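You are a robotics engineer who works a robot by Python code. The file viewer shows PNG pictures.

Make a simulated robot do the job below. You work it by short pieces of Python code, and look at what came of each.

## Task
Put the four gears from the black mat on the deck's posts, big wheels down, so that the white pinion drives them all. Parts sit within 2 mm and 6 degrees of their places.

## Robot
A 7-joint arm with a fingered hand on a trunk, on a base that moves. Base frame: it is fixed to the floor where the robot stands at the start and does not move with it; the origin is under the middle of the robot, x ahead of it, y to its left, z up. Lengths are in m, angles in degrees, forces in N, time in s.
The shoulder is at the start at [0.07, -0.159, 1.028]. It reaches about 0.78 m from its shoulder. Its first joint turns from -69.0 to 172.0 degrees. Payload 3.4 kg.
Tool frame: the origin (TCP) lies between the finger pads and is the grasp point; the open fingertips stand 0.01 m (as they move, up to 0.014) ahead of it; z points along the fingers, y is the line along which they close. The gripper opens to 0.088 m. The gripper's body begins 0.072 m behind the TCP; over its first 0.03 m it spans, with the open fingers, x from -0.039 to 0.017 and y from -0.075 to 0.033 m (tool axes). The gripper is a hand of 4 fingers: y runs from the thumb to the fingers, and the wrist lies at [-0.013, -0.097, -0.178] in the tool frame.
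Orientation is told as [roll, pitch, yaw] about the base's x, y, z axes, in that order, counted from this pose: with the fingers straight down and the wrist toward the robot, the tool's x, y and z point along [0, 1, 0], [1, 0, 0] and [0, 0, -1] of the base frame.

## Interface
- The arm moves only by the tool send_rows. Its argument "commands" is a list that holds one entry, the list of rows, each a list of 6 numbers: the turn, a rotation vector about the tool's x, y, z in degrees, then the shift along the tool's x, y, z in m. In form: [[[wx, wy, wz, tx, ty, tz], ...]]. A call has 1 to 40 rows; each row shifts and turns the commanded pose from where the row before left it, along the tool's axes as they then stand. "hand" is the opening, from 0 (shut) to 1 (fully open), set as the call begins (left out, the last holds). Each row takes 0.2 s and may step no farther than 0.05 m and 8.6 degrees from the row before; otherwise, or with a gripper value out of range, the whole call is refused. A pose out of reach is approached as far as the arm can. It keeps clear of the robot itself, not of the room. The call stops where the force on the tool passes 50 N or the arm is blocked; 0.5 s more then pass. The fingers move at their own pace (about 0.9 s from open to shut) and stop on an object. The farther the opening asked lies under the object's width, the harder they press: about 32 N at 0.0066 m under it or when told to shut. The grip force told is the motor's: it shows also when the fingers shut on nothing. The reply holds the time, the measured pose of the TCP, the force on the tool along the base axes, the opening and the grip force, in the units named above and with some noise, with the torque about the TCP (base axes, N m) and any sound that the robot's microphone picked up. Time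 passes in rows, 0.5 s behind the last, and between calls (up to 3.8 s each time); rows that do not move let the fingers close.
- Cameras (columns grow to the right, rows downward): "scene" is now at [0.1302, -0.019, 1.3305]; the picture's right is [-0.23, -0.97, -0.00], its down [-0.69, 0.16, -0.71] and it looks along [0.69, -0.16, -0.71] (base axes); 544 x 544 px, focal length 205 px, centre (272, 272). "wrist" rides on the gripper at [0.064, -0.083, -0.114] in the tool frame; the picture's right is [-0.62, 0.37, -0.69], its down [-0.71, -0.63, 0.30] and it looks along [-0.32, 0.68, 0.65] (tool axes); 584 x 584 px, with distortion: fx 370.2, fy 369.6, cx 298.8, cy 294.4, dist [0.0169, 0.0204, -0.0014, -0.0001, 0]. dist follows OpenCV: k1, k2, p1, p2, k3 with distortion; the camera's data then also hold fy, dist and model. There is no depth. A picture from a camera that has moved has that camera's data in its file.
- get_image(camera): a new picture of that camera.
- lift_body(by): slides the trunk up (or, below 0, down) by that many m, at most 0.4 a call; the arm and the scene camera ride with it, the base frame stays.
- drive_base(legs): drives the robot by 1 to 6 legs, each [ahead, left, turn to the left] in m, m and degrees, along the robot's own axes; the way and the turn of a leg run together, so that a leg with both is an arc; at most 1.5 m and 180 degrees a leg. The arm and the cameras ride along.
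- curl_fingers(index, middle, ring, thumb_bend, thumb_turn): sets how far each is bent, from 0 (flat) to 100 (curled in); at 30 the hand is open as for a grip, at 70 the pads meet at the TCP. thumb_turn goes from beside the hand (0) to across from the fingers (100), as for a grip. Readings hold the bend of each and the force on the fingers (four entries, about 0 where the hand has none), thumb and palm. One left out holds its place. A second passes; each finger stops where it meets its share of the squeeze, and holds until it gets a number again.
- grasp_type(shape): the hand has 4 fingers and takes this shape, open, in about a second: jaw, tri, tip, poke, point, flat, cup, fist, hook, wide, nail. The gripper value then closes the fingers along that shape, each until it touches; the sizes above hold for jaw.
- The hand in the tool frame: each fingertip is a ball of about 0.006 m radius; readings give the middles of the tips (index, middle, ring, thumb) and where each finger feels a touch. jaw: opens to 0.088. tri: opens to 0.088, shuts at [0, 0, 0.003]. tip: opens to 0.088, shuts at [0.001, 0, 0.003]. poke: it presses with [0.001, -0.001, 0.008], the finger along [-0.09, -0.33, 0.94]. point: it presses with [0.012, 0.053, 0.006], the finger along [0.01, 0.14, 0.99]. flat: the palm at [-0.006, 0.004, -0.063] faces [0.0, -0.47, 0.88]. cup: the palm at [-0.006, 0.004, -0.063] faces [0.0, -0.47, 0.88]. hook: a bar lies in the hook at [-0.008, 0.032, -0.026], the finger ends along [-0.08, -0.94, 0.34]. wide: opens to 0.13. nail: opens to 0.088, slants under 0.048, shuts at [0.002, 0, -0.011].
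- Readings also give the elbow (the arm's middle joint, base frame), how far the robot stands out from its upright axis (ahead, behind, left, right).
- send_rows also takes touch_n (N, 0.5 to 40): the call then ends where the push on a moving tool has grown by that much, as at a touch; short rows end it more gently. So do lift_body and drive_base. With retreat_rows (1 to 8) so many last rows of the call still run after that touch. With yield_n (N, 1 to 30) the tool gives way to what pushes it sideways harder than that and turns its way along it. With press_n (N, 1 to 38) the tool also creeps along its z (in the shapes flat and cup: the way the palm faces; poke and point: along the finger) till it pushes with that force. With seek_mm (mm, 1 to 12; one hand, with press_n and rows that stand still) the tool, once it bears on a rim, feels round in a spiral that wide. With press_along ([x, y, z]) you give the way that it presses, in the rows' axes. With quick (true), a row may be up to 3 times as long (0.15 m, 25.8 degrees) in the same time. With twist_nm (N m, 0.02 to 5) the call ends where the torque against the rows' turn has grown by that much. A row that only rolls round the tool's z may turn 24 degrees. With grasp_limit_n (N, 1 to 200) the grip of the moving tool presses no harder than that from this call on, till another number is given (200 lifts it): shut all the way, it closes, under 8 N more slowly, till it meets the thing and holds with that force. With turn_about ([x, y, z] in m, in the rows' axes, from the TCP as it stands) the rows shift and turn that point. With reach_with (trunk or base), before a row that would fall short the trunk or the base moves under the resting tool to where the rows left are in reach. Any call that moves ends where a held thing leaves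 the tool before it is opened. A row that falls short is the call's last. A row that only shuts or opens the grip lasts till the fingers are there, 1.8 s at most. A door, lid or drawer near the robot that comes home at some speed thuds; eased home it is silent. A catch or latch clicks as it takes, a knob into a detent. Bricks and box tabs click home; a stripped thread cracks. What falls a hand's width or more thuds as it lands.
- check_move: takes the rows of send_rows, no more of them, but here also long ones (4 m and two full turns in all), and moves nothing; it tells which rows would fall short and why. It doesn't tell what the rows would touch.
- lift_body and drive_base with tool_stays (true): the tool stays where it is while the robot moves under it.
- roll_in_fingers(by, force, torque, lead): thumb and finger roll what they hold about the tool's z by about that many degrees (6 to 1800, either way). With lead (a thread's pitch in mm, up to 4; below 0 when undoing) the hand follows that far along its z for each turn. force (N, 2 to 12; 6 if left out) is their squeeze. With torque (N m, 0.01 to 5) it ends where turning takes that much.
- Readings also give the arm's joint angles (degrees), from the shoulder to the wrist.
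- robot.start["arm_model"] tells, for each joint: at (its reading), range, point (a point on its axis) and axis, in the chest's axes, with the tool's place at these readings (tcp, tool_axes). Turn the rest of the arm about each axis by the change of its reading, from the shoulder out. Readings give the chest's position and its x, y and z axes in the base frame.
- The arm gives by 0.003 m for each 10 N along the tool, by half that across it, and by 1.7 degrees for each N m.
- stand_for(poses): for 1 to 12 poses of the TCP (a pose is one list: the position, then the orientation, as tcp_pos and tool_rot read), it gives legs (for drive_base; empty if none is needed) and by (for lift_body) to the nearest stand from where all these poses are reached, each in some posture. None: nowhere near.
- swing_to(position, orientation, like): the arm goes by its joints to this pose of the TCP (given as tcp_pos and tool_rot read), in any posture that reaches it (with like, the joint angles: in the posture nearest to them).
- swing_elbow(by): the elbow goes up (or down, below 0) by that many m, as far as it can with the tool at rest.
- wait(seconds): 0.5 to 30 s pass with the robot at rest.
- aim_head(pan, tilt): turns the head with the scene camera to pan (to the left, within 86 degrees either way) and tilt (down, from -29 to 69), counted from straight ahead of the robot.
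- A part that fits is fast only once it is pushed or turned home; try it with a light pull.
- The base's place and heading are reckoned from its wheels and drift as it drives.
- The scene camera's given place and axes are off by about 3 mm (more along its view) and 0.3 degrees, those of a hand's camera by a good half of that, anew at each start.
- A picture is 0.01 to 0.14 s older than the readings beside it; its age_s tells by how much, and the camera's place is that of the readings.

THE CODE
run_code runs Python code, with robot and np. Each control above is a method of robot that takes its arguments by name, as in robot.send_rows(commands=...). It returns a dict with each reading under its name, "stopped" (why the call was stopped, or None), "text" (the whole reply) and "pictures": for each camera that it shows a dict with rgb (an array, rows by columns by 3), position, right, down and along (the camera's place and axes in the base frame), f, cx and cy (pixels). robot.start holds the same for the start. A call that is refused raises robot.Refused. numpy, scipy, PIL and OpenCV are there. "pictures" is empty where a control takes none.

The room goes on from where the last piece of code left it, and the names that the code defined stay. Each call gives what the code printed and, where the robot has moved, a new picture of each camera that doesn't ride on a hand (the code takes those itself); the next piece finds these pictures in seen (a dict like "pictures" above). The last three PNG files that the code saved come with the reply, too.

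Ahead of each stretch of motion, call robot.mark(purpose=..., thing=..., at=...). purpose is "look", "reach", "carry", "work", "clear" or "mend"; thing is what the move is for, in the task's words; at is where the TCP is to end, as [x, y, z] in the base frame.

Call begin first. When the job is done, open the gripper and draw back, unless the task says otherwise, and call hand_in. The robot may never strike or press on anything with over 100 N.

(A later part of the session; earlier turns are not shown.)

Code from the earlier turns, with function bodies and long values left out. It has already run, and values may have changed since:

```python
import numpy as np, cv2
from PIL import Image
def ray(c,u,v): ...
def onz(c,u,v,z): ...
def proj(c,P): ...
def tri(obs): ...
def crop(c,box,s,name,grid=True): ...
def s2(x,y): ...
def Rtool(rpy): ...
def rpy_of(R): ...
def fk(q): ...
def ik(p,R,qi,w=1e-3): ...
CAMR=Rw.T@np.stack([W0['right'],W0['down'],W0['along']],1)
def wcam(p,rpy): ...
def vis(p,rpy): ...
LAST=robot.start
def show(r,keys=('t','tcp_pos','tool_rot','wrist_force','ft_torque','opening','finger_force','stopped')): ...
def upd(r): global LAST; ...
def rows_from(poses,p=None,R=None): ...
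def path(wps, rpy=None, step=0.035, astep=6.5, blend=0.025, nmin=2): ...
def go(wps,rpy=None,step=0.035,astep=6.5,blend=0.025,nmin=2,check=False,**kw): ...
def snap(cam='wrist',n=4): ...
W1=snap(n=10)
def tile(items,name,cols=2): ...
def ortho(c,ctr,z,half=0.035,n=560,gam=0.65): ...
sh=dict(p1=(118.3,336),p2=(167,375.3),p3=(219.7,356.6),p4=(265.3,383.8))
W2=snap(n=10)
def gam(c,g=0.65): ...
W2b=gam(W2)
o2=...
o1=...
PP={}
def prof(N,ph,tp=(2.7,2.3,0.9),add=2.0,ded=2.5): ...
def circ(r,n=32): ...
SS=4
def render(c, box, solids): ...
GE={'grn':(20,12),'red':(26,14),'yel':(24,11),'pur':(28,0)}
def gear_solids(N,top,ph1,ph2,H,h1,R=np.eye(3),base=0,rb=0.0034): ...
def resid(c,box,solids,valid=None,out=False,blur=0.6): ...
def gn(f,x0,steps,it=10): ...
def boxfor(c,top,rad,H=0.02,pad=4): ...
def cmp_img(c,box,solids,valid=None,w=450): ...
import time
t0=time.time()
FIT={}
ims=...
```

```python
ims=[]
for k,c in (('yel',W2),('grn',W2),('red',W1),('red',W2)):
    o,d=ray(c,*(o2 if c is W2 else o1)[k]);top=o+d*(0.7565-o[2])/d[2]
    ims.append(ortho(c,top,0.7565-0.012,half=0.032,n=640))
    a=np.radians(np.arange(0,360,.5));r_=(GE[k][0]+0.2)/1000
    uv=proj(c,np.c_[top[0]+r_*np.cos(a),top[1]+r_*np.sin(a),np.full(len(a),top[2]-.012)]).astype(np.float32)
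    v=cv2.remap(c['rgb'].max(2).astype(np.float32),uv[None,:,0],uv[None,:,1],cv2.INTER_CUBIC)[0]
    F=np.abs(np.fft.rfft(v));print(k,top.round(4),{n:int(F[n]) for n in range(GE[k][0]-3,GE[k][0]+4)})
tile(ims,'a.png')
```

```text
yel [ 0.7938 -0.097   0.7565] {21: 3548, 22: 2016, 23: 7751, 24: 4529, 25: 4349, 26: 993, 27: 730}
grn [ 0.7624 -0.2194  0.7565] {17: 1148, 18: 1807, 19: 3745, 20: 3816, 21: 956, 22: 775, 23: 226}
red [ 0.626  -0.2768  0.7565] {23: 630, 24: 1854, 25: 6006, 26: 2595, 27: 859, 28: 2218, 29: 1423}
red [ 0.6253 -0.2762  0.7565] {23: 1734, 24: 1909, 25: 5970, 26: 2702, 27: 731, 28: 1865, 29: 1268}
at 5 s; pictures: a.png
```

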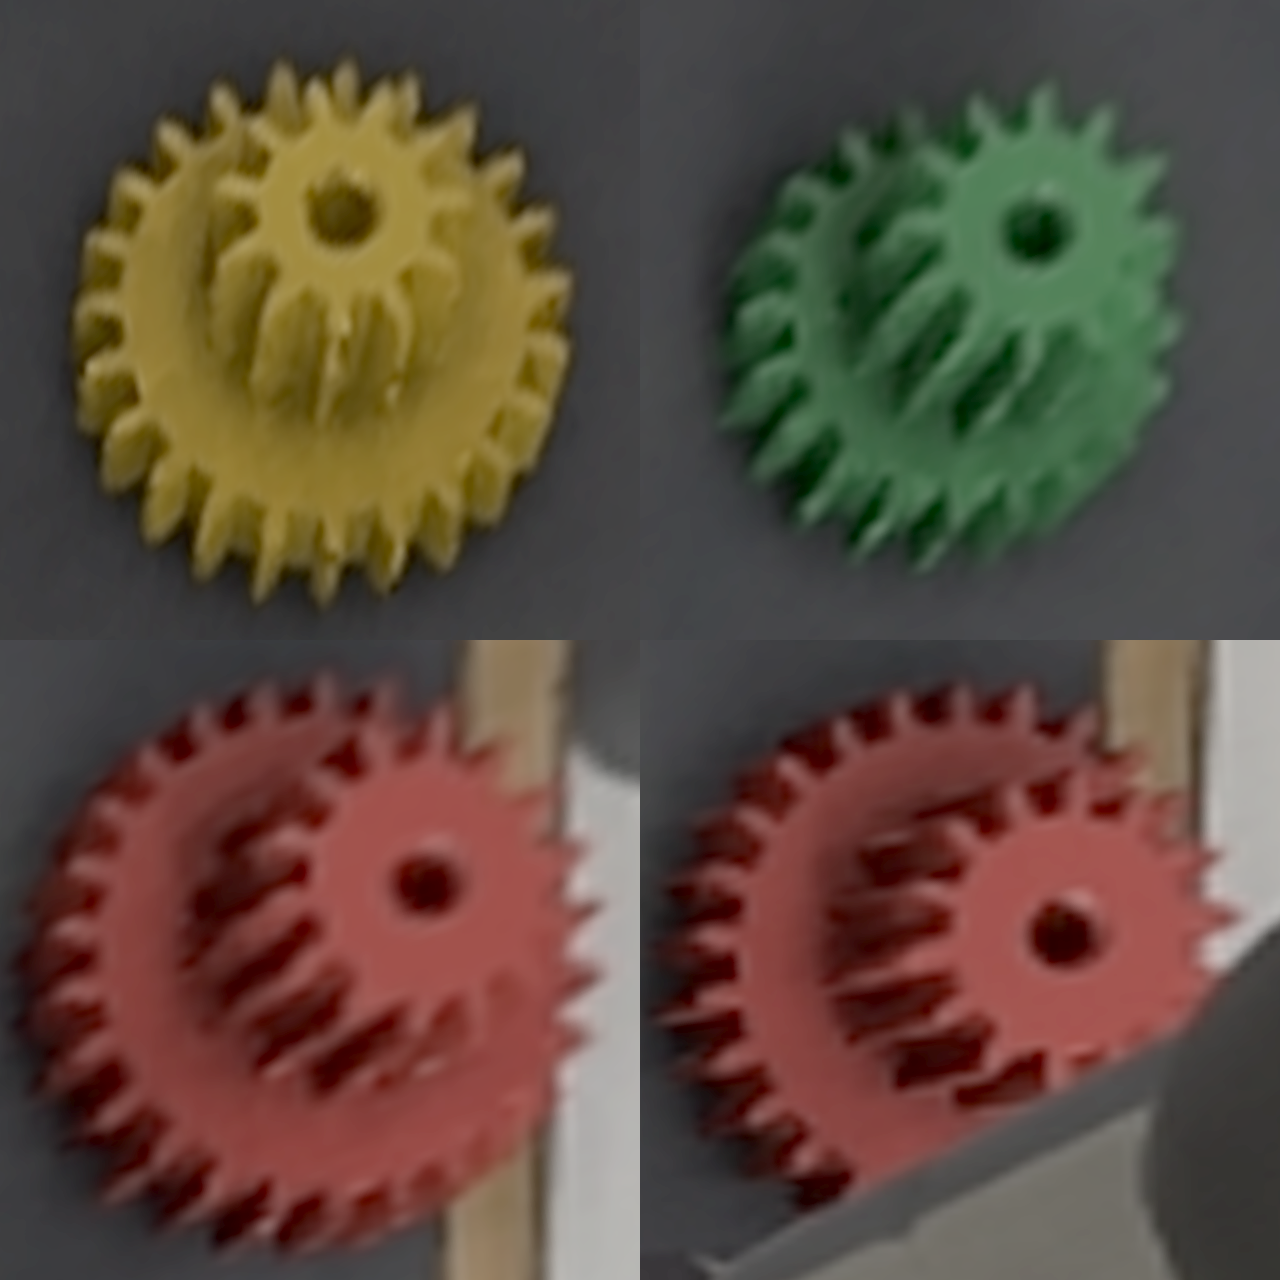

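```python
GE['yel']=(23,11)
robot.mark(purpose='reach',thing='green gear',at=[0.762,-0.219,0.75])
go([[0.762,-0.219,0.795]],[0,0,-10],check=True)
r=go([[0.74,-0.21,0.84],[0.762,-0.219,0.795]],[0,0,-10],hand=0.55);print(r['text'])
W3=snap(n=10);Image.fromarray(gam(W3)['rgb']).resize((1168,1168),Image.BICUBIC).save('w.png')
```

```text
every row is in reach
fingertips at the last pose, as now bent (base frame): [[0.81, -0.22, 0.795], [0.808, -0.234, 0.794], [0.751, -0.238, 0.844], [0.711, -0.21, 0.796]]
{'t': 7.4, 'tcp_pos': [0.7632, -0.2191, 0.7964], 'tool_rot': [0.0, -0.1, -10.0], 'wrist_force': [0.4, 0.0, 0.9], 'ft_torque': [-0.03, -0.01, 0.0], 'opening': 0.0477, 'finger_force': 0.0, 'stopped': None}
t: 7.4
tcp_pos: [0.7632, -0.2191, 0.7964]
tool_rot: [0.0, -0.1, -10.0]
wrist_force: [0.4, 0.0, 0.9]
ft_torque: [-0.03, -0.01, 0.0]
opening: 0.0477
finger_force: 0.0
shape: tri
bend: [48.0, 48.0, 95.0, 48.0, 100.0]
finger forces: [0.0, 0.0, 0.0, 0.1, 0.1, 0.0]
fingertips: [[0.0079, 0.0306, 0.0021], [-0.0069, 0.03, 0.0036], [-0.021, -0.0056, -0.0469], [0.0006, -0.0297, 0.003]]
joint angles: [115.4, 27.0, 28.9, 71.0, 97.8, 28.8, -124.3]
elbow: [0.4172, -0.2743, 1.1127]
joints allow a turn about the tool's z of: [70.0, -20.0]
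trunk travel left (down, up): [-0.65, 0.19]
robot x, y, heading: [0.0999, 0.0006, 0.2]
stands out: [0.718, 0.225, 0.226, 0.346]
chest position: [0.1015, -0.0011, 1.0269]
chest axes: [[1.0, 0.0004, -0.001], [-0.0004, 1.0, 0.0012], [0.001, -0.0012, 1.0]]
head pan, tilt: [-13.1, 44.9]
at 7 s; pictures: scene, w.png
```

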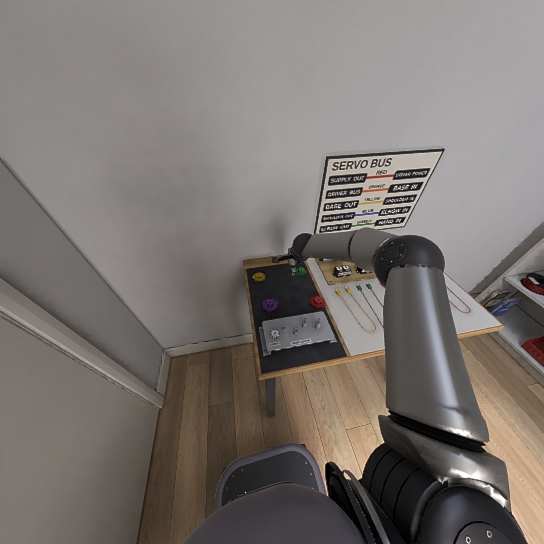

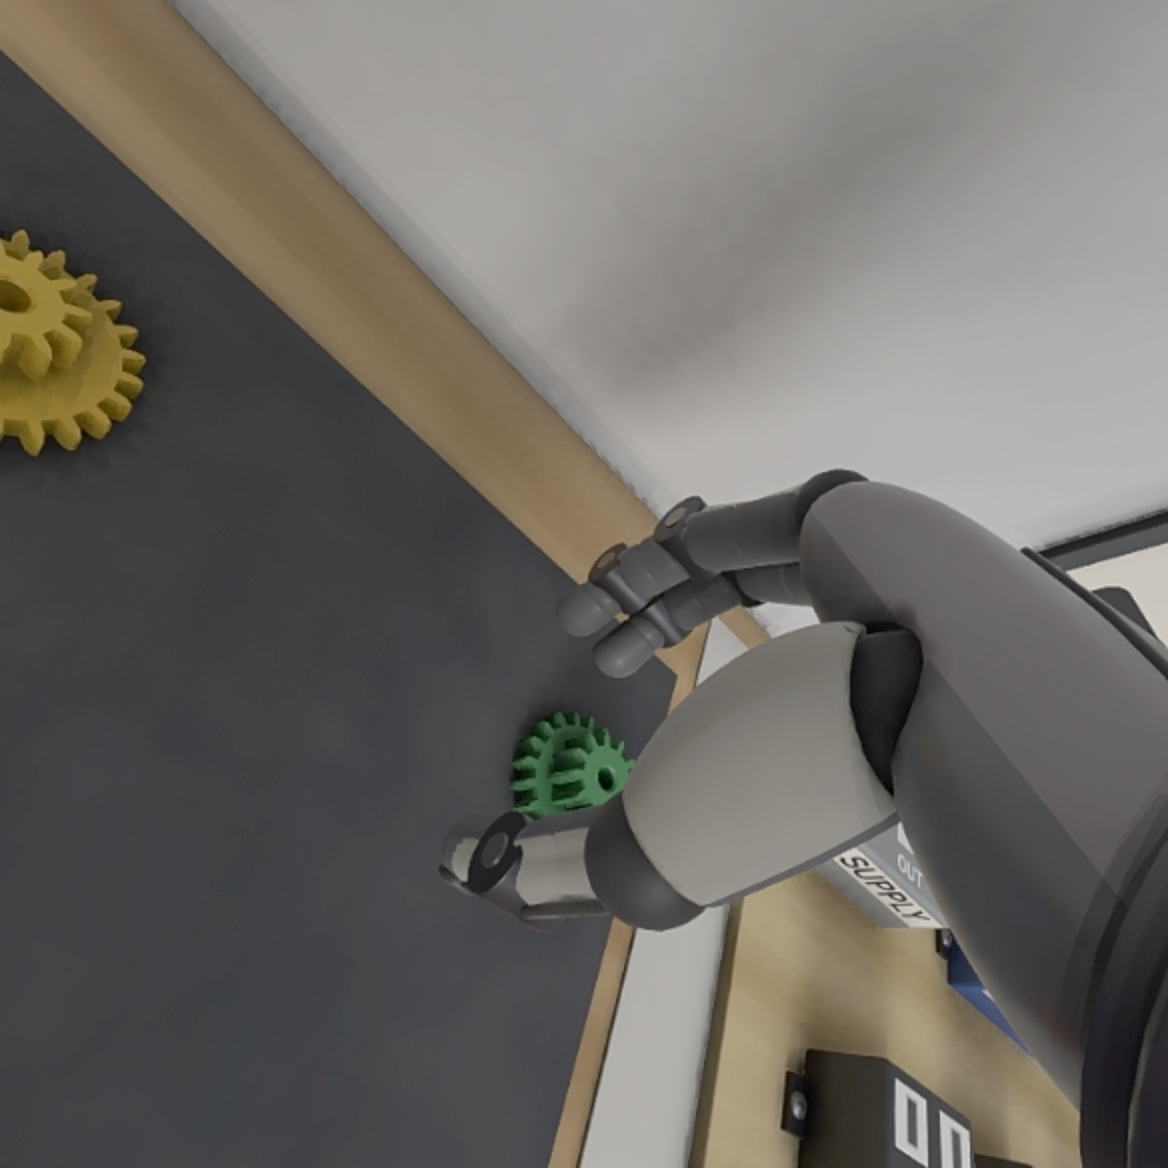

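```python
print({k:v for k,v in W3.items() if k!='rgb'})
print(proj(W3,[[0.7624,-0.2194,0.7565],[0.7938,-0.097,0.7565]]))
print(onz(W3,303,389,.7565),onz(W3,5,148,.7565))
R=Rtool(LAST['tool_rot']);tipsW=np.array(LAST['fingertips'])@R.T+LAST['tcp_pos'];print(proj(W3,tipsW))
S1=seen['scene'];print({k:v for k,v in S1.items() if k!='rgb'})
print(proj(S1,[[0.7624,-0.2194,0.7565],[0.7938,-0.097,0.7565],[0.6525,-0.110,.7587],[.626,-.2768,.7565]]),proj(S1,tipsW))
crop(S1,(240,230,340,330),10,'a.png')
print(tri([(W3,303,389),(W2,*o2['grn'])]),tri([(W3,5,148),(W2,*o2['yel'])]))
```

```text
{'position': array([ 0.6919, -0.1407,  0.9104]), 'right': array([ 0.2528, -0.6753,  0.6928]), 'down': array([-0.7446, -0.5931, -0.3063]), 'along': array([ 0.6178, -0.4384, -0.6528]), 'f': 370.2, 'cx': 298.8, 'cy': 294.4, 'fy': 369.6, 'dist': array([ 0.0169,  0.0204, -0.0014, -0.0001,  0.    ]), 'model': 'radial', 'age_s': 0.035, 'tcp': array([ 0.7632, -0.2191,  0.7964]), 'rot': array([  0. ,  -0.1, -10. ])}
[[224.77765961 380.00035187]
 [  8.63678731 150.58727782]]
[ 0.78341277 -0.26790235  0.7565    ] [ 0.79378803 -0.09574964  0.7565    ]
[[292.0893525  303.02864059]
 [308.79781942 326.42944047]
 [403.84425669 390.5894986 ]
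 [239.762822   425.44255319]]
{'position': array([ 0.2316, -0.0202,  1.3304]), 'right': array([-2.268e-01, -9.739e-01, -9.000e-04]), 'down': array([-0.6884,  0.161 , -0.7073]), 'along': array([ 0.689 , -0.1598, -0.707 ]), 'f': 204.6, 'cx': 272.0, 'cy': 272.0, 'age_s': 0.025}
[[290.88134509 274.15107446]
 [258.74024788 273.66047276]
 [269.83735472 300.92183649]
 [317.83802254 298.51192901]] [[288.42121954 261.71681713]
 [292.18673258 261.96404967]
 [298.25416148 258.09137747]
 [292.1790914  272.7746753 ]]
(array([ 0.72600118, -0.19074658,  0.82646354]), [0.017532004636111216, 0.01753200463611132]) (array([ 0.79199015, -0.09655578,  0.75880319]), [0.0002463310421074282, 0.00024633104210758643])
at 7 s; pictures: a.png
```

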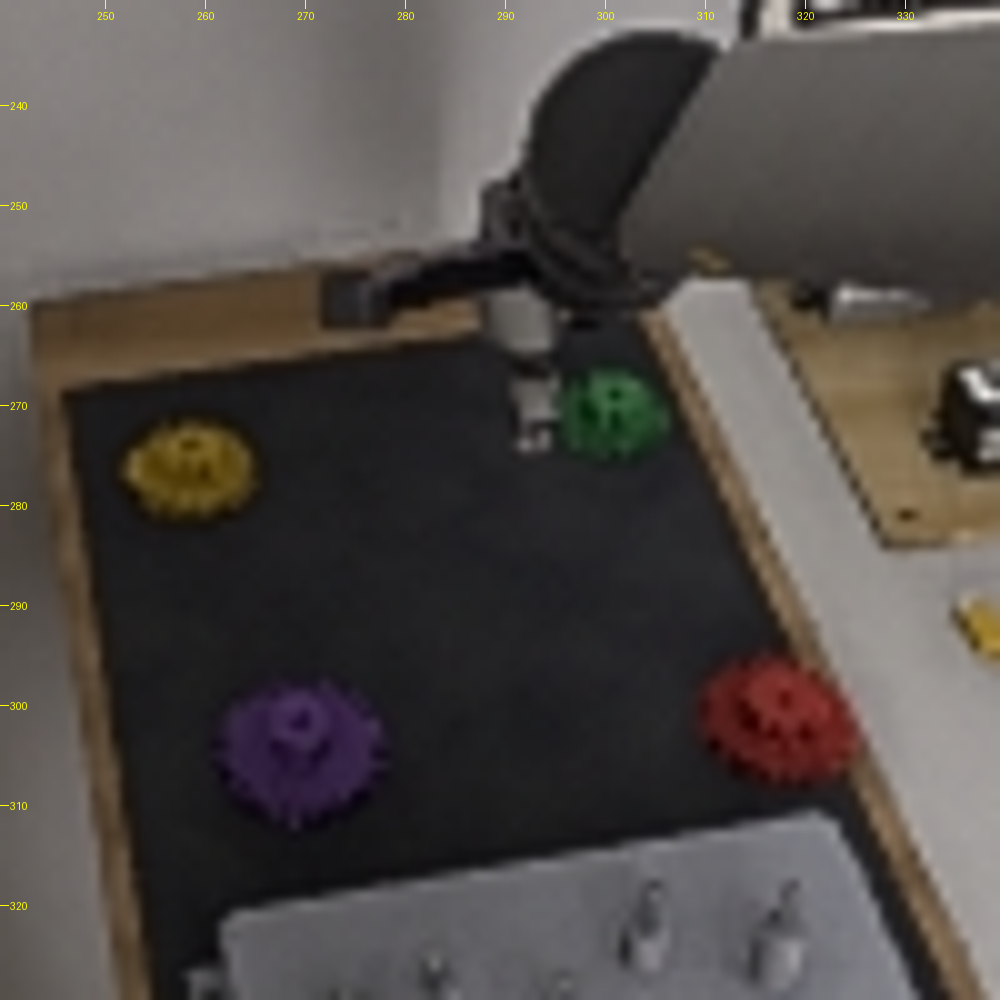

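```python
print(repr(LAST['text'][-200:]))
W3=snap(n=10)
crop(gam(W3),(245,345,335,425),12,'a.png')
def fit_gear(c,k,top,valid,H=.018,h1=.006,free=(1,1,1,1,1,0,0),ph=None,R=np.eye(3),N=None):
    N=N or GE[k];box=boxfor(c,np.array(top),(N[0]+4)/1000)
    f=lambda x:resid(c,box,gear_solids(N,x[:3],x[3],x[4],x[5],x[6],R),valid)
    if ph is None:
        p1=min(np.arange(0,360/N[0],2.),key=lambda a:(f([*top,a,0,H,h1])**2).sum())
        p2=min(np.arange(0,360/max(N[1],11),3),key=lambda a:(f([*top,p1,a,H,h1])**2).sum())
    else: p1,p2=ph
    st=np.array([2e-4,2e-4,2e-4,.5,.9*(N[1]>0),3e-4,3e-4])*np.array(free)
    x,e=gn(f,[*top,p1,p2,H,h1],st,12)
    return x,e,cmp_img(c,box,gear_solids(N,x[:3],*x[3:],R),valid,500)
def polymask(*polys):
    m=np.ones((584,584),np.uint8)
    for p_ in polys: cv2.fillPoly(m,[np.array(p_,np.int32)],0)
    return m>0
V55=polymask([(218,430),(224,409),(250,404),(290,402),(308,394),(313,378),(330,352),(360,325),(430,305),(584,305),(584,584),(320,470),(262,468)])
ims=[]
for N in ((19,12),(20,12),(21,12)):
    o,d=ray(W3,303.3,388.7);top=o+d*(0.7565-o[2])/d[2];top=o+(top-o)*(N[0]+1)/21
    x,e,im=fit_gear(W3,'grn',top,V55,free=(1,1,1,1,1,1,1),N=N);print(N,np.round(x,4).tolist(),e)
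    if N[0]==20: ims+=im
tile(ims,'b.png')
```

```text
'0.2]\nstands out: [0.718, 0.225, 0.226, 0.346]\nchest position: [0.1015, -0.0011, 1.0269]\nchest axes: [[1.0, 0.0004, -0.001], [-0.0004, 1.0, 0.0012], [0.001, -0.0012, 1.0]]\nhead pan, tilt: [-13.1, 44.9]'
(19, 12) [0.7785, -0.2615, 0.7642, 2.4873, 19.2903, 0.0206, 0.0087] 32.10436857342479
(20, 12) [0.7828, -0.2673, 0.7571, 7.0371, 19.3791, 0.0199, 0.0084] 29.49536117846224
(21, 12) [0.7858, -0.2715, 0.7519, 11.635, 19.354, 0.021, 0.01] 30.61901766701716
at 7 s; pictures: a.png, b.png
```

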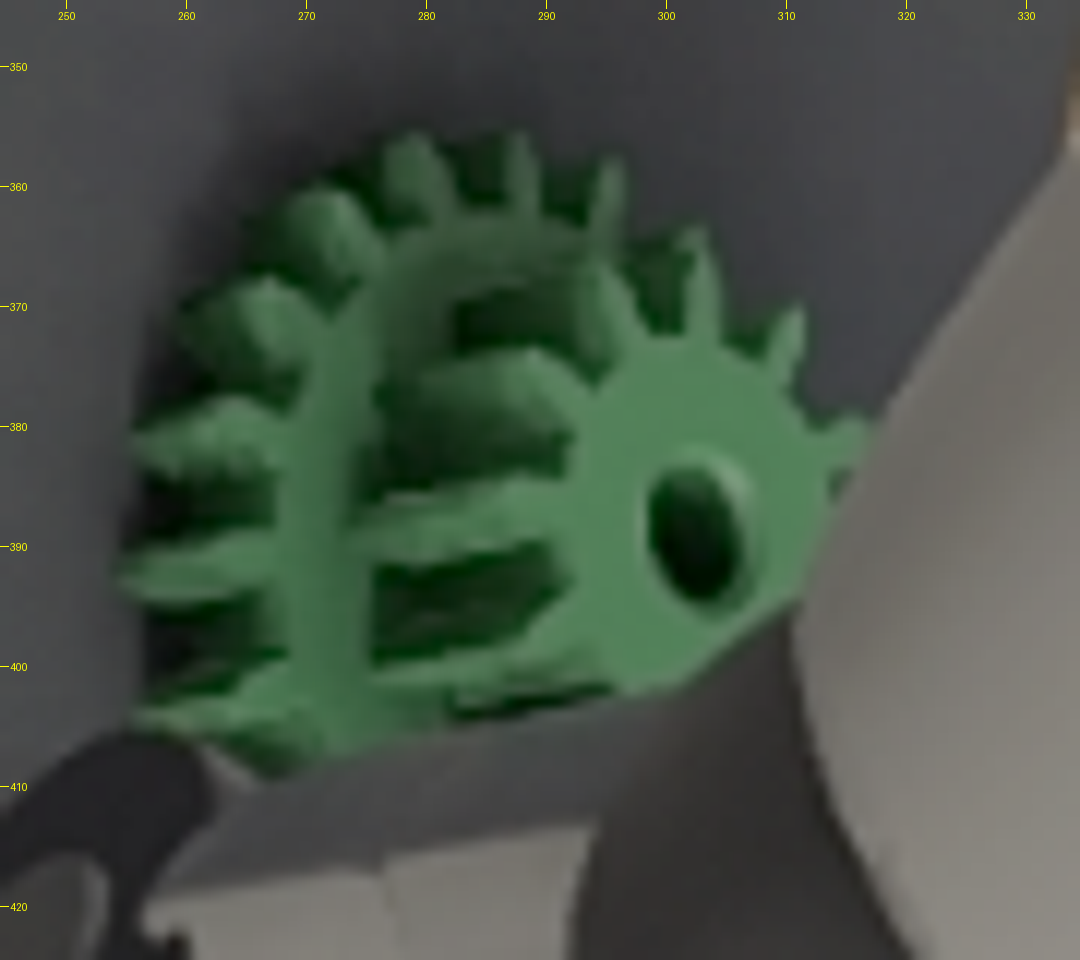

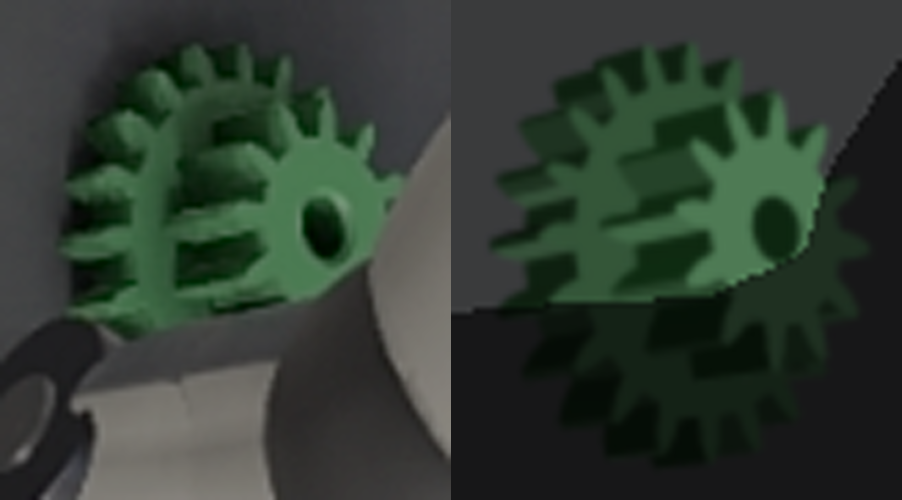

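```python
robot.mark(purpose='reach',thing='green gear',at=[0.783,-0.2675,0.755])
go([[0.783,-0.2675,0.778]],[0,0,-10],check=True)
r=go([[0.783,-0.2675,0.778]],[0,0,-10],step=0.02)
W4=snap(n=10);crop(gam(W4),(170,280,350,460),6,'a.png')
print(W4['position'],LAST['joint angles'])
```

```text
every row is in reach
fingertips at the last pose, as now bent (base frame): [[0.811, -0.265, 0.775], [0.808, -0.279, 0.775], [0.771, -0.286, 0.824], [0.751, -0.262, 0.775]]
{'t': 9.4, 'tcp_pos': [0.7804, -0.2686, 0.7784], 'tool_rot': [0.1, 0.1, -10.2], 'wrist_force': [-0.8, 0.5, -0.2], 'ft_torque': [-0.01, -0.01, -0.01], 'opening': 0.0477, 'finger_force': 0.1, 'stopped': None}
[ 0.7091 -0.1885  0.8922] [106.7, 31.0, 35.5, 58.9, 104.6, 29.5, -140.7]
at 9 s; pictures: scene, a.png
```

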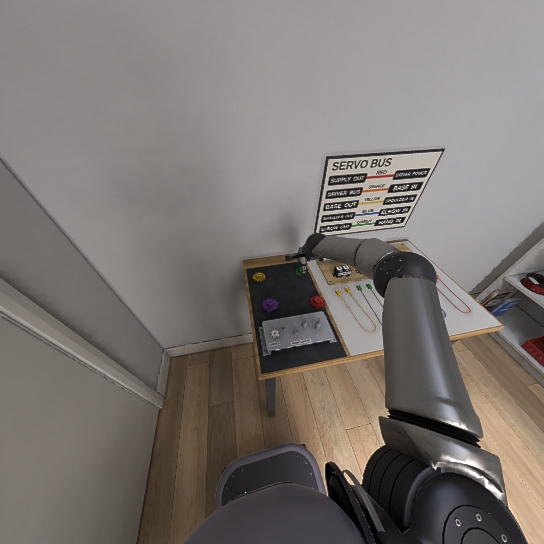

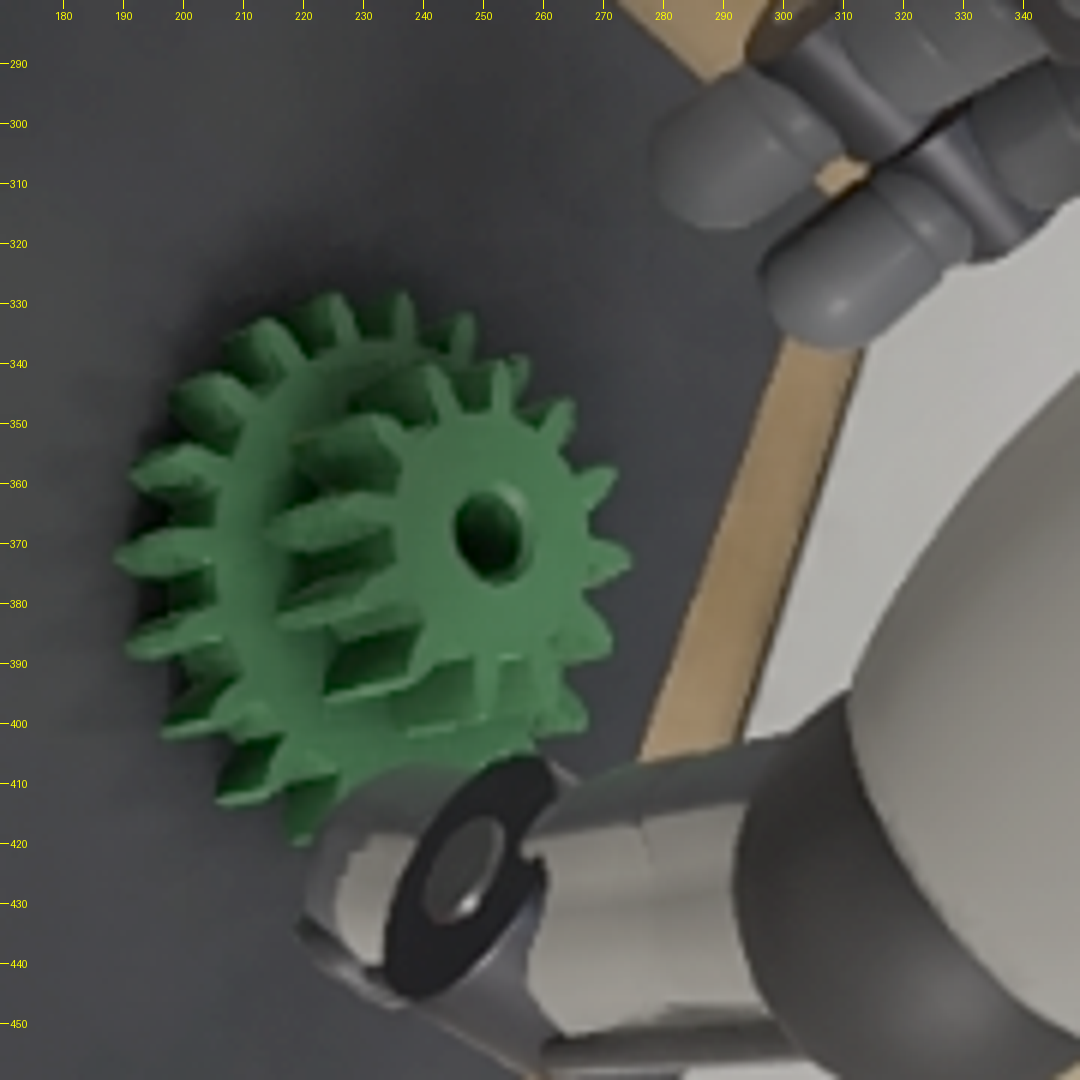

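```python
offs=[Rtool(c['rot']).T@(c['position']-c['tcp']) for c in (W1,W2,W3,W4)];print(np.round(offs,4),np.mean(offs,0))
V55=polymask([(218,430),(222,415),(232,406),(250,404),(290,402),(308,394),(313,378),(330,352),(360,325),(430,305),(584,305),(584,584),(320,470),(262,468)],[(275,404),(300,335),(275,300),(400,250),(400,404)])
o,d=ray(W4,251.8,368.4);top=o+d*(0.757-o[2])/d[2]
x,e,im=fit_gear(W4,'grn',top,V55,free=(1,1,1,1,1,1,1));print(np.round(x,4).tolist(),e);tile(im,'b.png')
print(tri([(W4,251.8,368.4),(W3,303.1,388.8)]))
```

```text
[[ 0.0651 -0.0829 -0.1129]
 [ 0.0644 -0.0835 -0.1142]
 [ 0.0648 -0.0836 -0.1141]
 [ 0.0664 -0.0846 -0.1135]] [ 0.06516829 -0.08363086 -0.11368751]
[0.7813, -0.267, 0.7579, 8.1023, 19.4197, 0.0184, 0.0074] 80.79836831799517
(array([ 0.78339214, -0.26858384,  0.75565115]), [0.0005971271910873213, 0.000597127191087385])
at 9 s; pictures: b.png
```

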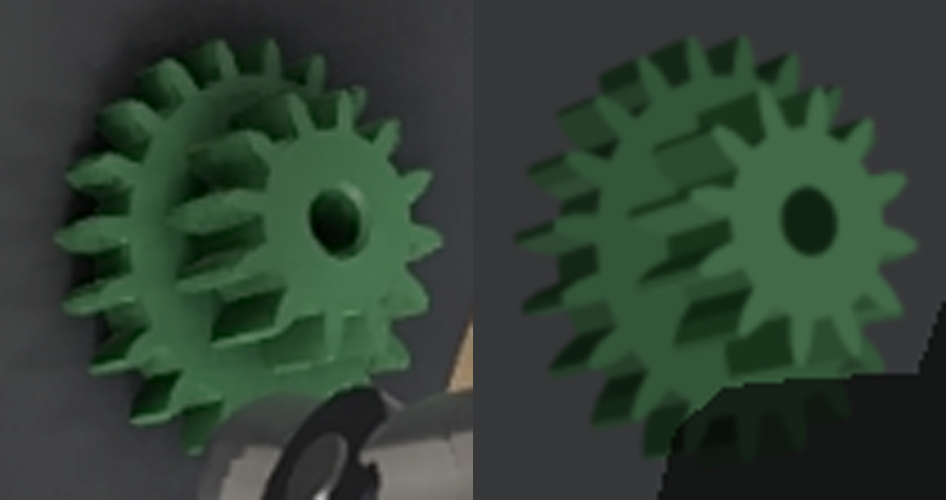

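```python
CAMP=np.array([0.0643,-0.0833,-0.1139])
U,_,Vt=np.linalg.svd(CAMR);CAMR=U@Vt
def snap(cam='wrist',n=8):
    global LAST
    for i in range(3): robot.get_image(camera=cam)
    cs=[robot.get_image(camera=cam)['pictures'][cam] for i in range(n)]
    c=dict(cs[-1]);c['rgb']=np.mean([x['rgb'].astype(float) for x in cs],0).round().astype(np.uint8)
    for k in('position','right','down','along'): c[k]=np.mean([x[k] for x in cs],0)
    if cam=='wrist':
        U,_,Vt=np.linalg.svd(np.stack([c['right'],c['down'],c['along']],1));R=U@Vt@CAMR.T
        c['R']=R;c['tcp']=c['position']-R@CAMP;c['rot']=rpy_of(R)
        LAST=dict(LAST);LAST['tcp_pos']=c['tcp'];LAST['tool_rot']=c['rot']
        print('settled',c['tcp'].round(4),c['rot'].round(2),'sd',(np.std([x['position'] for x in cs],0)*1000).round(2))
    return c
W4=snap()
x,e,im=fit_gear(W4,'grn',x[:3],V55,H=.018,h1=.007,ph=x[3:5]);print(np.round(x,4).tolist(),e)
o,d=ray(W4,251.8,368.4);top=o+d*(0.757-o[2])/d[2];print(top)
tgt=[top[0],top[1],0.7565]
robot.mark(purpose='reach',thing='green gear',at=tgt)
r=go([[top[0],top[1],0.768],tgt],[0,0,-25],step=0.008,astep=5,hand=0.47)
W5=snap();crop(gam(W5),(200,280,380,460),6,'a.png');print(LAST['fingertips'])
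```

```text
settled [ 0.7797 -0.2662  0.778 ] [  0.12   0.09 -10.11] sd [0. 0. 0.]
[0.7813, -0.267, 0.7579, 8.1023, 19.4197, 0.018, 0.007] 83.32017007299974
[ 0.78200605 -0.2677921   0.757     ]
{'t': 10.6, 'tcp_pos': [0.7817, -0.2674, 0.7562], 'tool_rot': [0.1, 0.1, -25.1], 'wrist_force': [-1.1, -0.3, -0.5], 'ft_torque': [0.0, 0.02, -0.04], 'opening': 0.0407, 'finger_force': 0.1, 'stopped': None}
settled [ 0.7836 -0.2672  0.7563] [ 1.60e-01  1.00e-02 -2.51e+01] sd [0. 0. 0.]
[[0.0066, 0.0263, 0.0029], [-0.0073, 0.0261, 0.004], [-0.021, -0.0056, -0.0469], [-0.0001, -0.0267, 0.0022]]
at 11 s; pictures: scene, a.png
```

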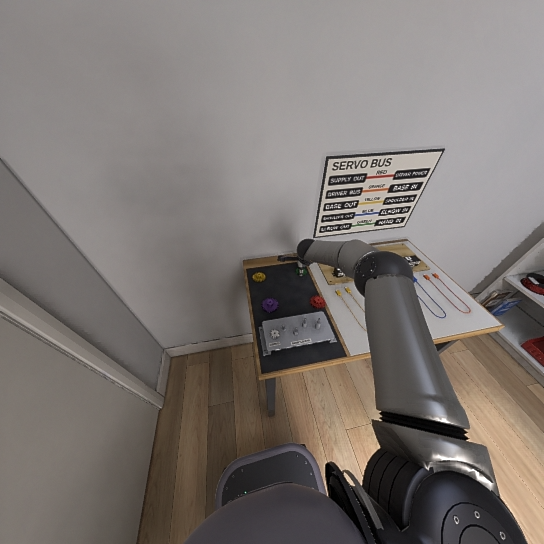

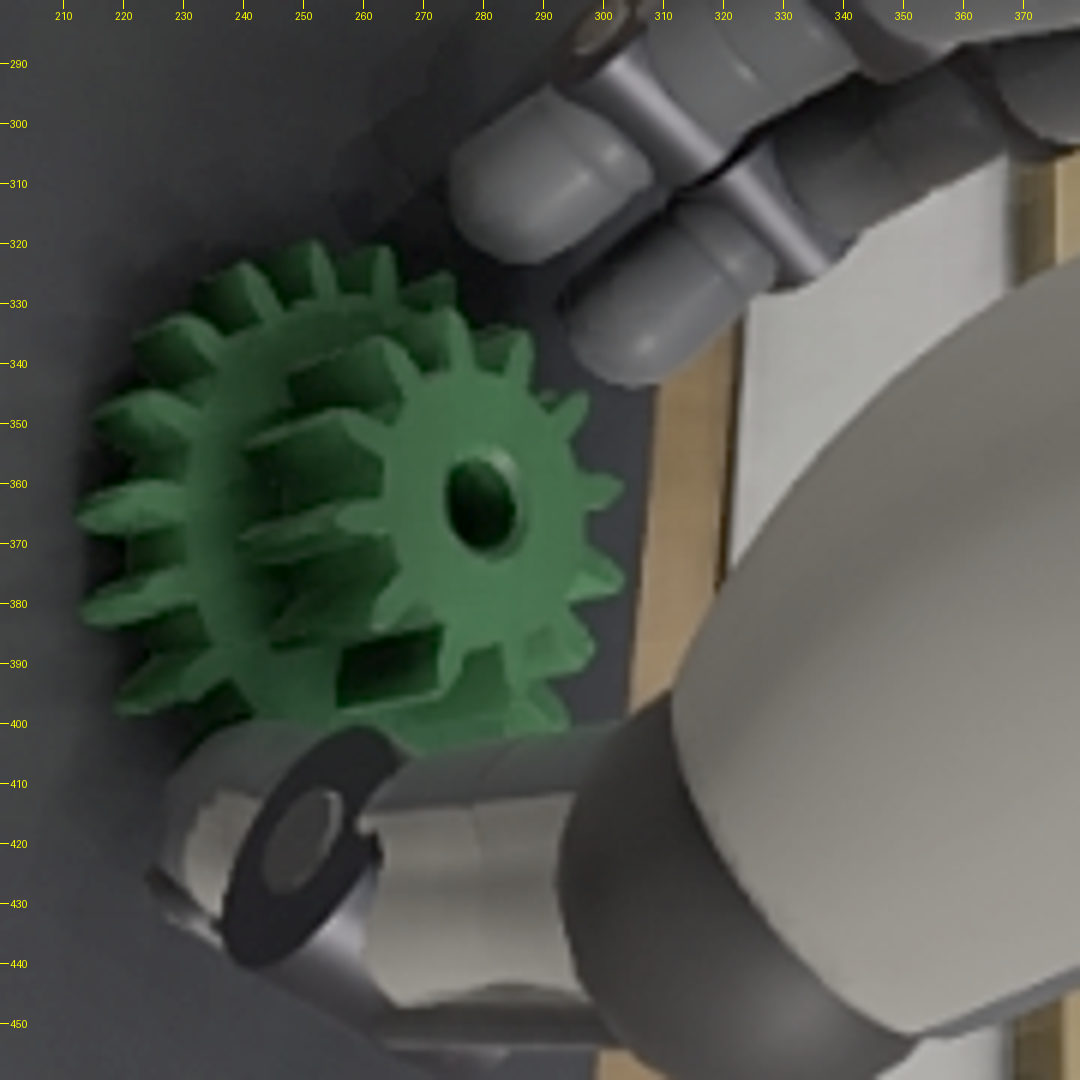

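```python
V47=polymask([(222,430),(226,410),(238,398),(262,399),(270,403),(302,398),(309,394),(313,378),(330,352),(360,325),(430,305),(584,305),(584,584),(320,470),(262,468)],[(303,404),(308,345),(292,340),(290,325),(273,318),(273,290),(400,250),(400,404)])
print(onz(W5,280.6,363.2,.757))
x,e,im=fit_gear(W5,'grn',onz(W5,280.6,363.2,.757),V47,H=.018,h1=.007);print(np.round(x,4).tolist(),e, 'in tool',(W5['R'].T@(x[:3]-W5['tcp'])).round(4))
print(tri([(W4,251.8,368.4),(W5,280.6,363.2)]))
```

```text
[ 0.78333217 -0.26796955  0.757     ]
[0.7818, -0.2655, 0.7597, 6.9686, 20.5523, 0.018, 0.007] 90.87626752425587 in tool [ 0.0008 -0.0023 -0.0034]
(array([ 0.78389016, -0.26961376,  0.75450014]), [0.0005121715857979928, 0.0005121715857978888])
at 11 s; pictures: none, as the robot has not moved
```

```python
r=upd(robot.send_rows(commands=[[[0]*6]],hand=0,grasp_limit_n=15));print(r['text'])
W6=snap();crop(gam(W6),(200,280,380,460),6,'a.png')
```

```text
t: 11.7
tcp_pos: [0.7839, -0.2679, 0.7572]
tool_rot: [0.1, -0.1, -25.0]
wrist_force: [-0.6, -0.2, 3.4]
mean force: [-0.13, 0.34, 0.74]
ft_torque: [-0.02, 0.02, 0.04]
opening: 0.0289
finger_force: 5.4
shape: tri
bend: [58.0, 57.0, 96.0, 56.0, 100.0]
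finger forces: [1.1, 2.3, 0.0, 0.0, 3.2, 0.0]
fingertips: [[0.0067, 0.0181, 0.0027], [-0.0073, 0.0198, 0.0036], [-0.0212, -0.0057, -0.0483], [0.0006, -0.0204, 0.0019]]
touch: [[0.005, 0.0186, 0.0076], [-0.008, 0.018, 0.0092], -, [-0.0035, -0.0224, 0.0076]]
joint angles: [105.4, 24.0, 28.2, 56.3, 100.0, 32.2, -116.7]
elbow: [0.4292, -0.2606, 1.0715]
joints allow a turn about the tool's z of: [40.0, -30.0]
trunk travel left (down, up): [-0.65, 0.19]
robot x, y, heading: [0.0999, 0.0006, 0.2]
stands out: [0.727, 0.225, 0.226, 0.331]
chest position: [0.1011, -0.001, 1.0269]
chest axes: [[1.0, 0.0004, -0.0006], [-0.0004, 1.0, 0.001], [0.0006, -0.001, 1.0]]
head pan, tilt: [-13.1, 44.9]
settled [ 0.7825 -0.2675  0.7578] [  0.14  -0.17 -24.95] sd [0. 0. 0.]
at 12 s; pictures: scene, a.png
```

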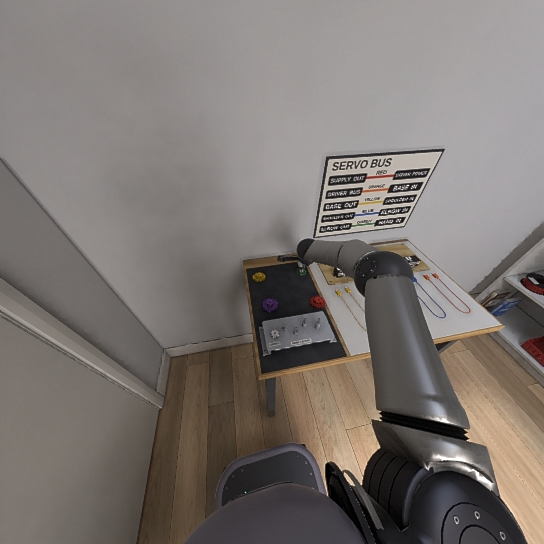

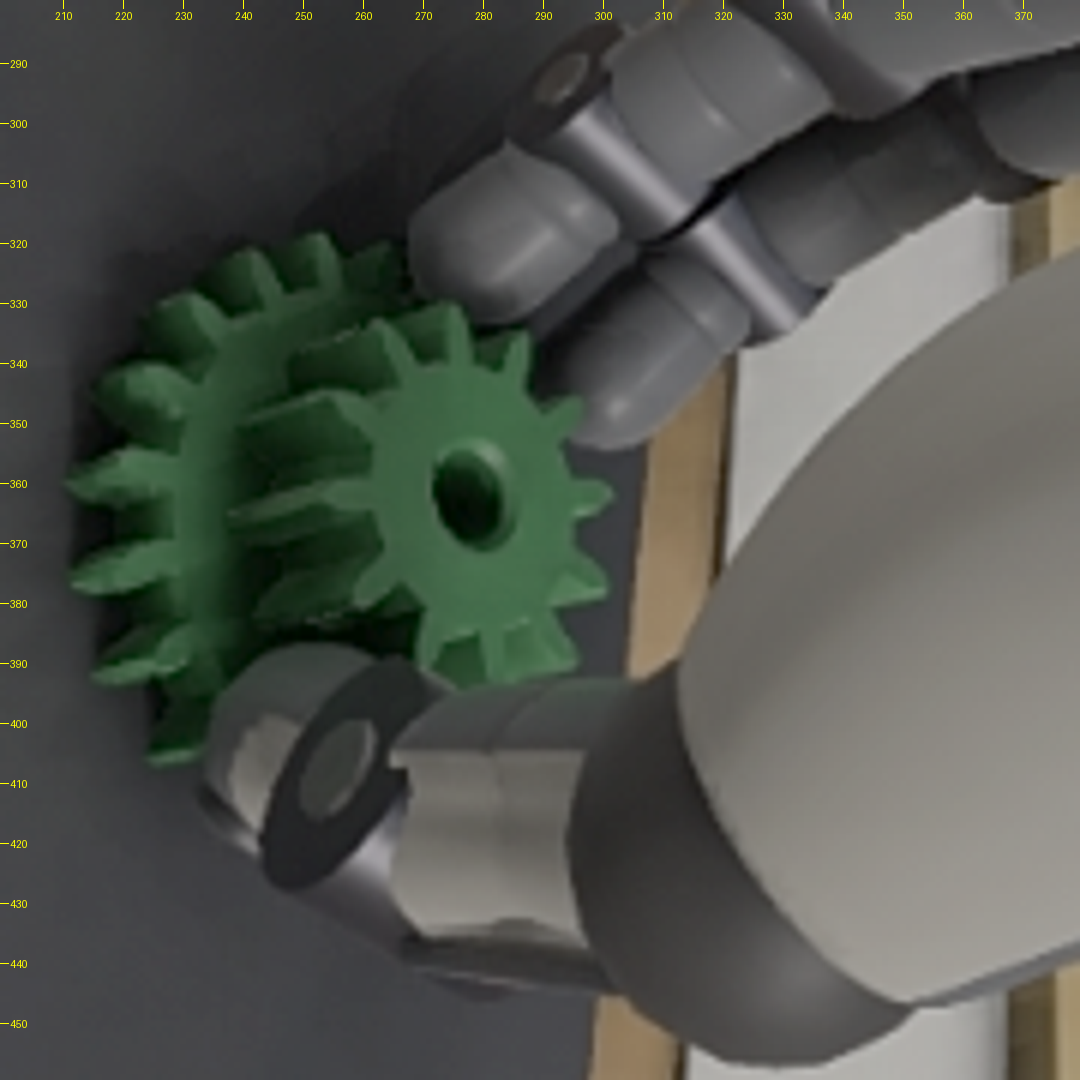

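```python
robot.mark(purpose='carry',thing='green gear',at=[0.538,-0.126,0.79])
r=upd(robot.send_rows(commands=[[[0,0,0,0,0,-0.001],[0]*6]],hand=0));show(r,('tcp_pos','wrist_force','opening','finger_force','finger forces','fingertips','touch'))
W6=snap();crop(gam(W6),(200,280,380,460),6,'a.png')
```

```text
{'tcp_pos': [0.7836, -0.2682, 0.7575], 'wrist_force': [0.3, -0.2, 1.0], 'opening': 0.0278, 'finger_force': 4.6, 'finger forces': [0.9, 2.3, 0.0, 0.0, 3.1, 0.1], 'fingertips': [[0.0067, 0.0181, 0.0027], [-0.0073, 0.0198, 0.0036], [-0.0211, -0.0047, -0.0499], [0.0006, -0.0204, 0.0019]], 'touch': [[0.005, 0.0193, 0.0087], [-0.0088, 0.0173, 0.0099], None, [-0.0017, -0.0201, 0.0076]]}
settled [ 0.7823 -0.2677  0.7581] [  0.13  -0.13 -24.94] sd [0. 0. 0.]
at 12 s; pictures: scene, a.png
```

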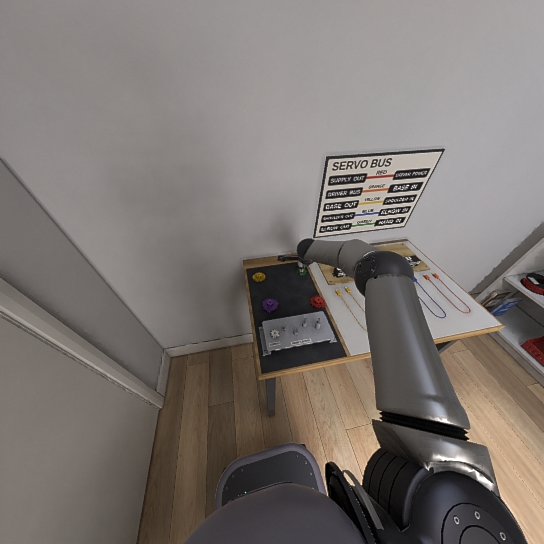

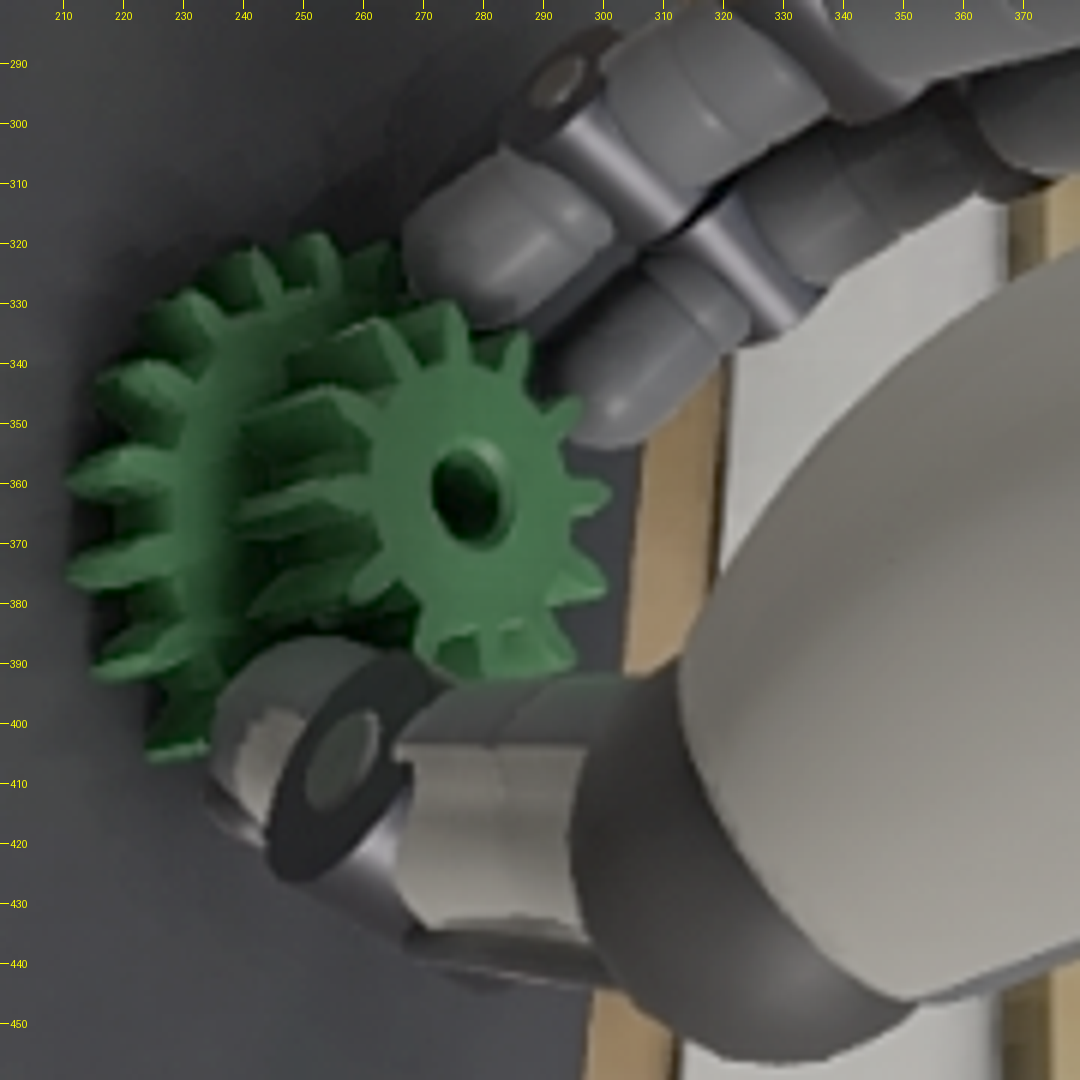

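```python
r=upd(robot.send_rows(commands=[[[0,0,0,0,0,-0.001],[0,0,0,0,0,-0.001],[0]*6,[0]*6]],hand=0));show(r,('tcp_pos','wrist_force','mean force','opening','finger_force','finger forces','fingertips','touch','stopped'))
W6=snap();crop(gam(W6),(200,280,380,460),6,'a.png')
```

```text
{'tcp_pos': [0.7829, -0.2681, 0.7596], 'wrist_force': [-0.5, -0.6, 0.1], 'mean force': [0.06, -0.18, -0.14], 'opening': 0.0222, 'finger_force': 11.7, 'finger forces': [4.4, 5.7, 0.0, 0.1, 8.5, 0.0], 'fingertips': [[0.007, 0.0166, 0.0033], [-0.0086, 0.0154, 0.0033], [-0.0208, -0.005, -0.0517], [-0.0002, -0.0155, 0.0014]], 'touch': [[0.0036, 0.0136, 0.0027], [-0.0053, 0.0125, 0.0032], None, [-0.0004, -0.0131, 0.0018]], 'stopped': None}
settled [ 0.7825 -0.2672  0.761 ] [ 1.000e-02  2.000e-02 -2.504e+01] sd [0. 0. 0.]
at 14 s; pictures: scene, a.png
```

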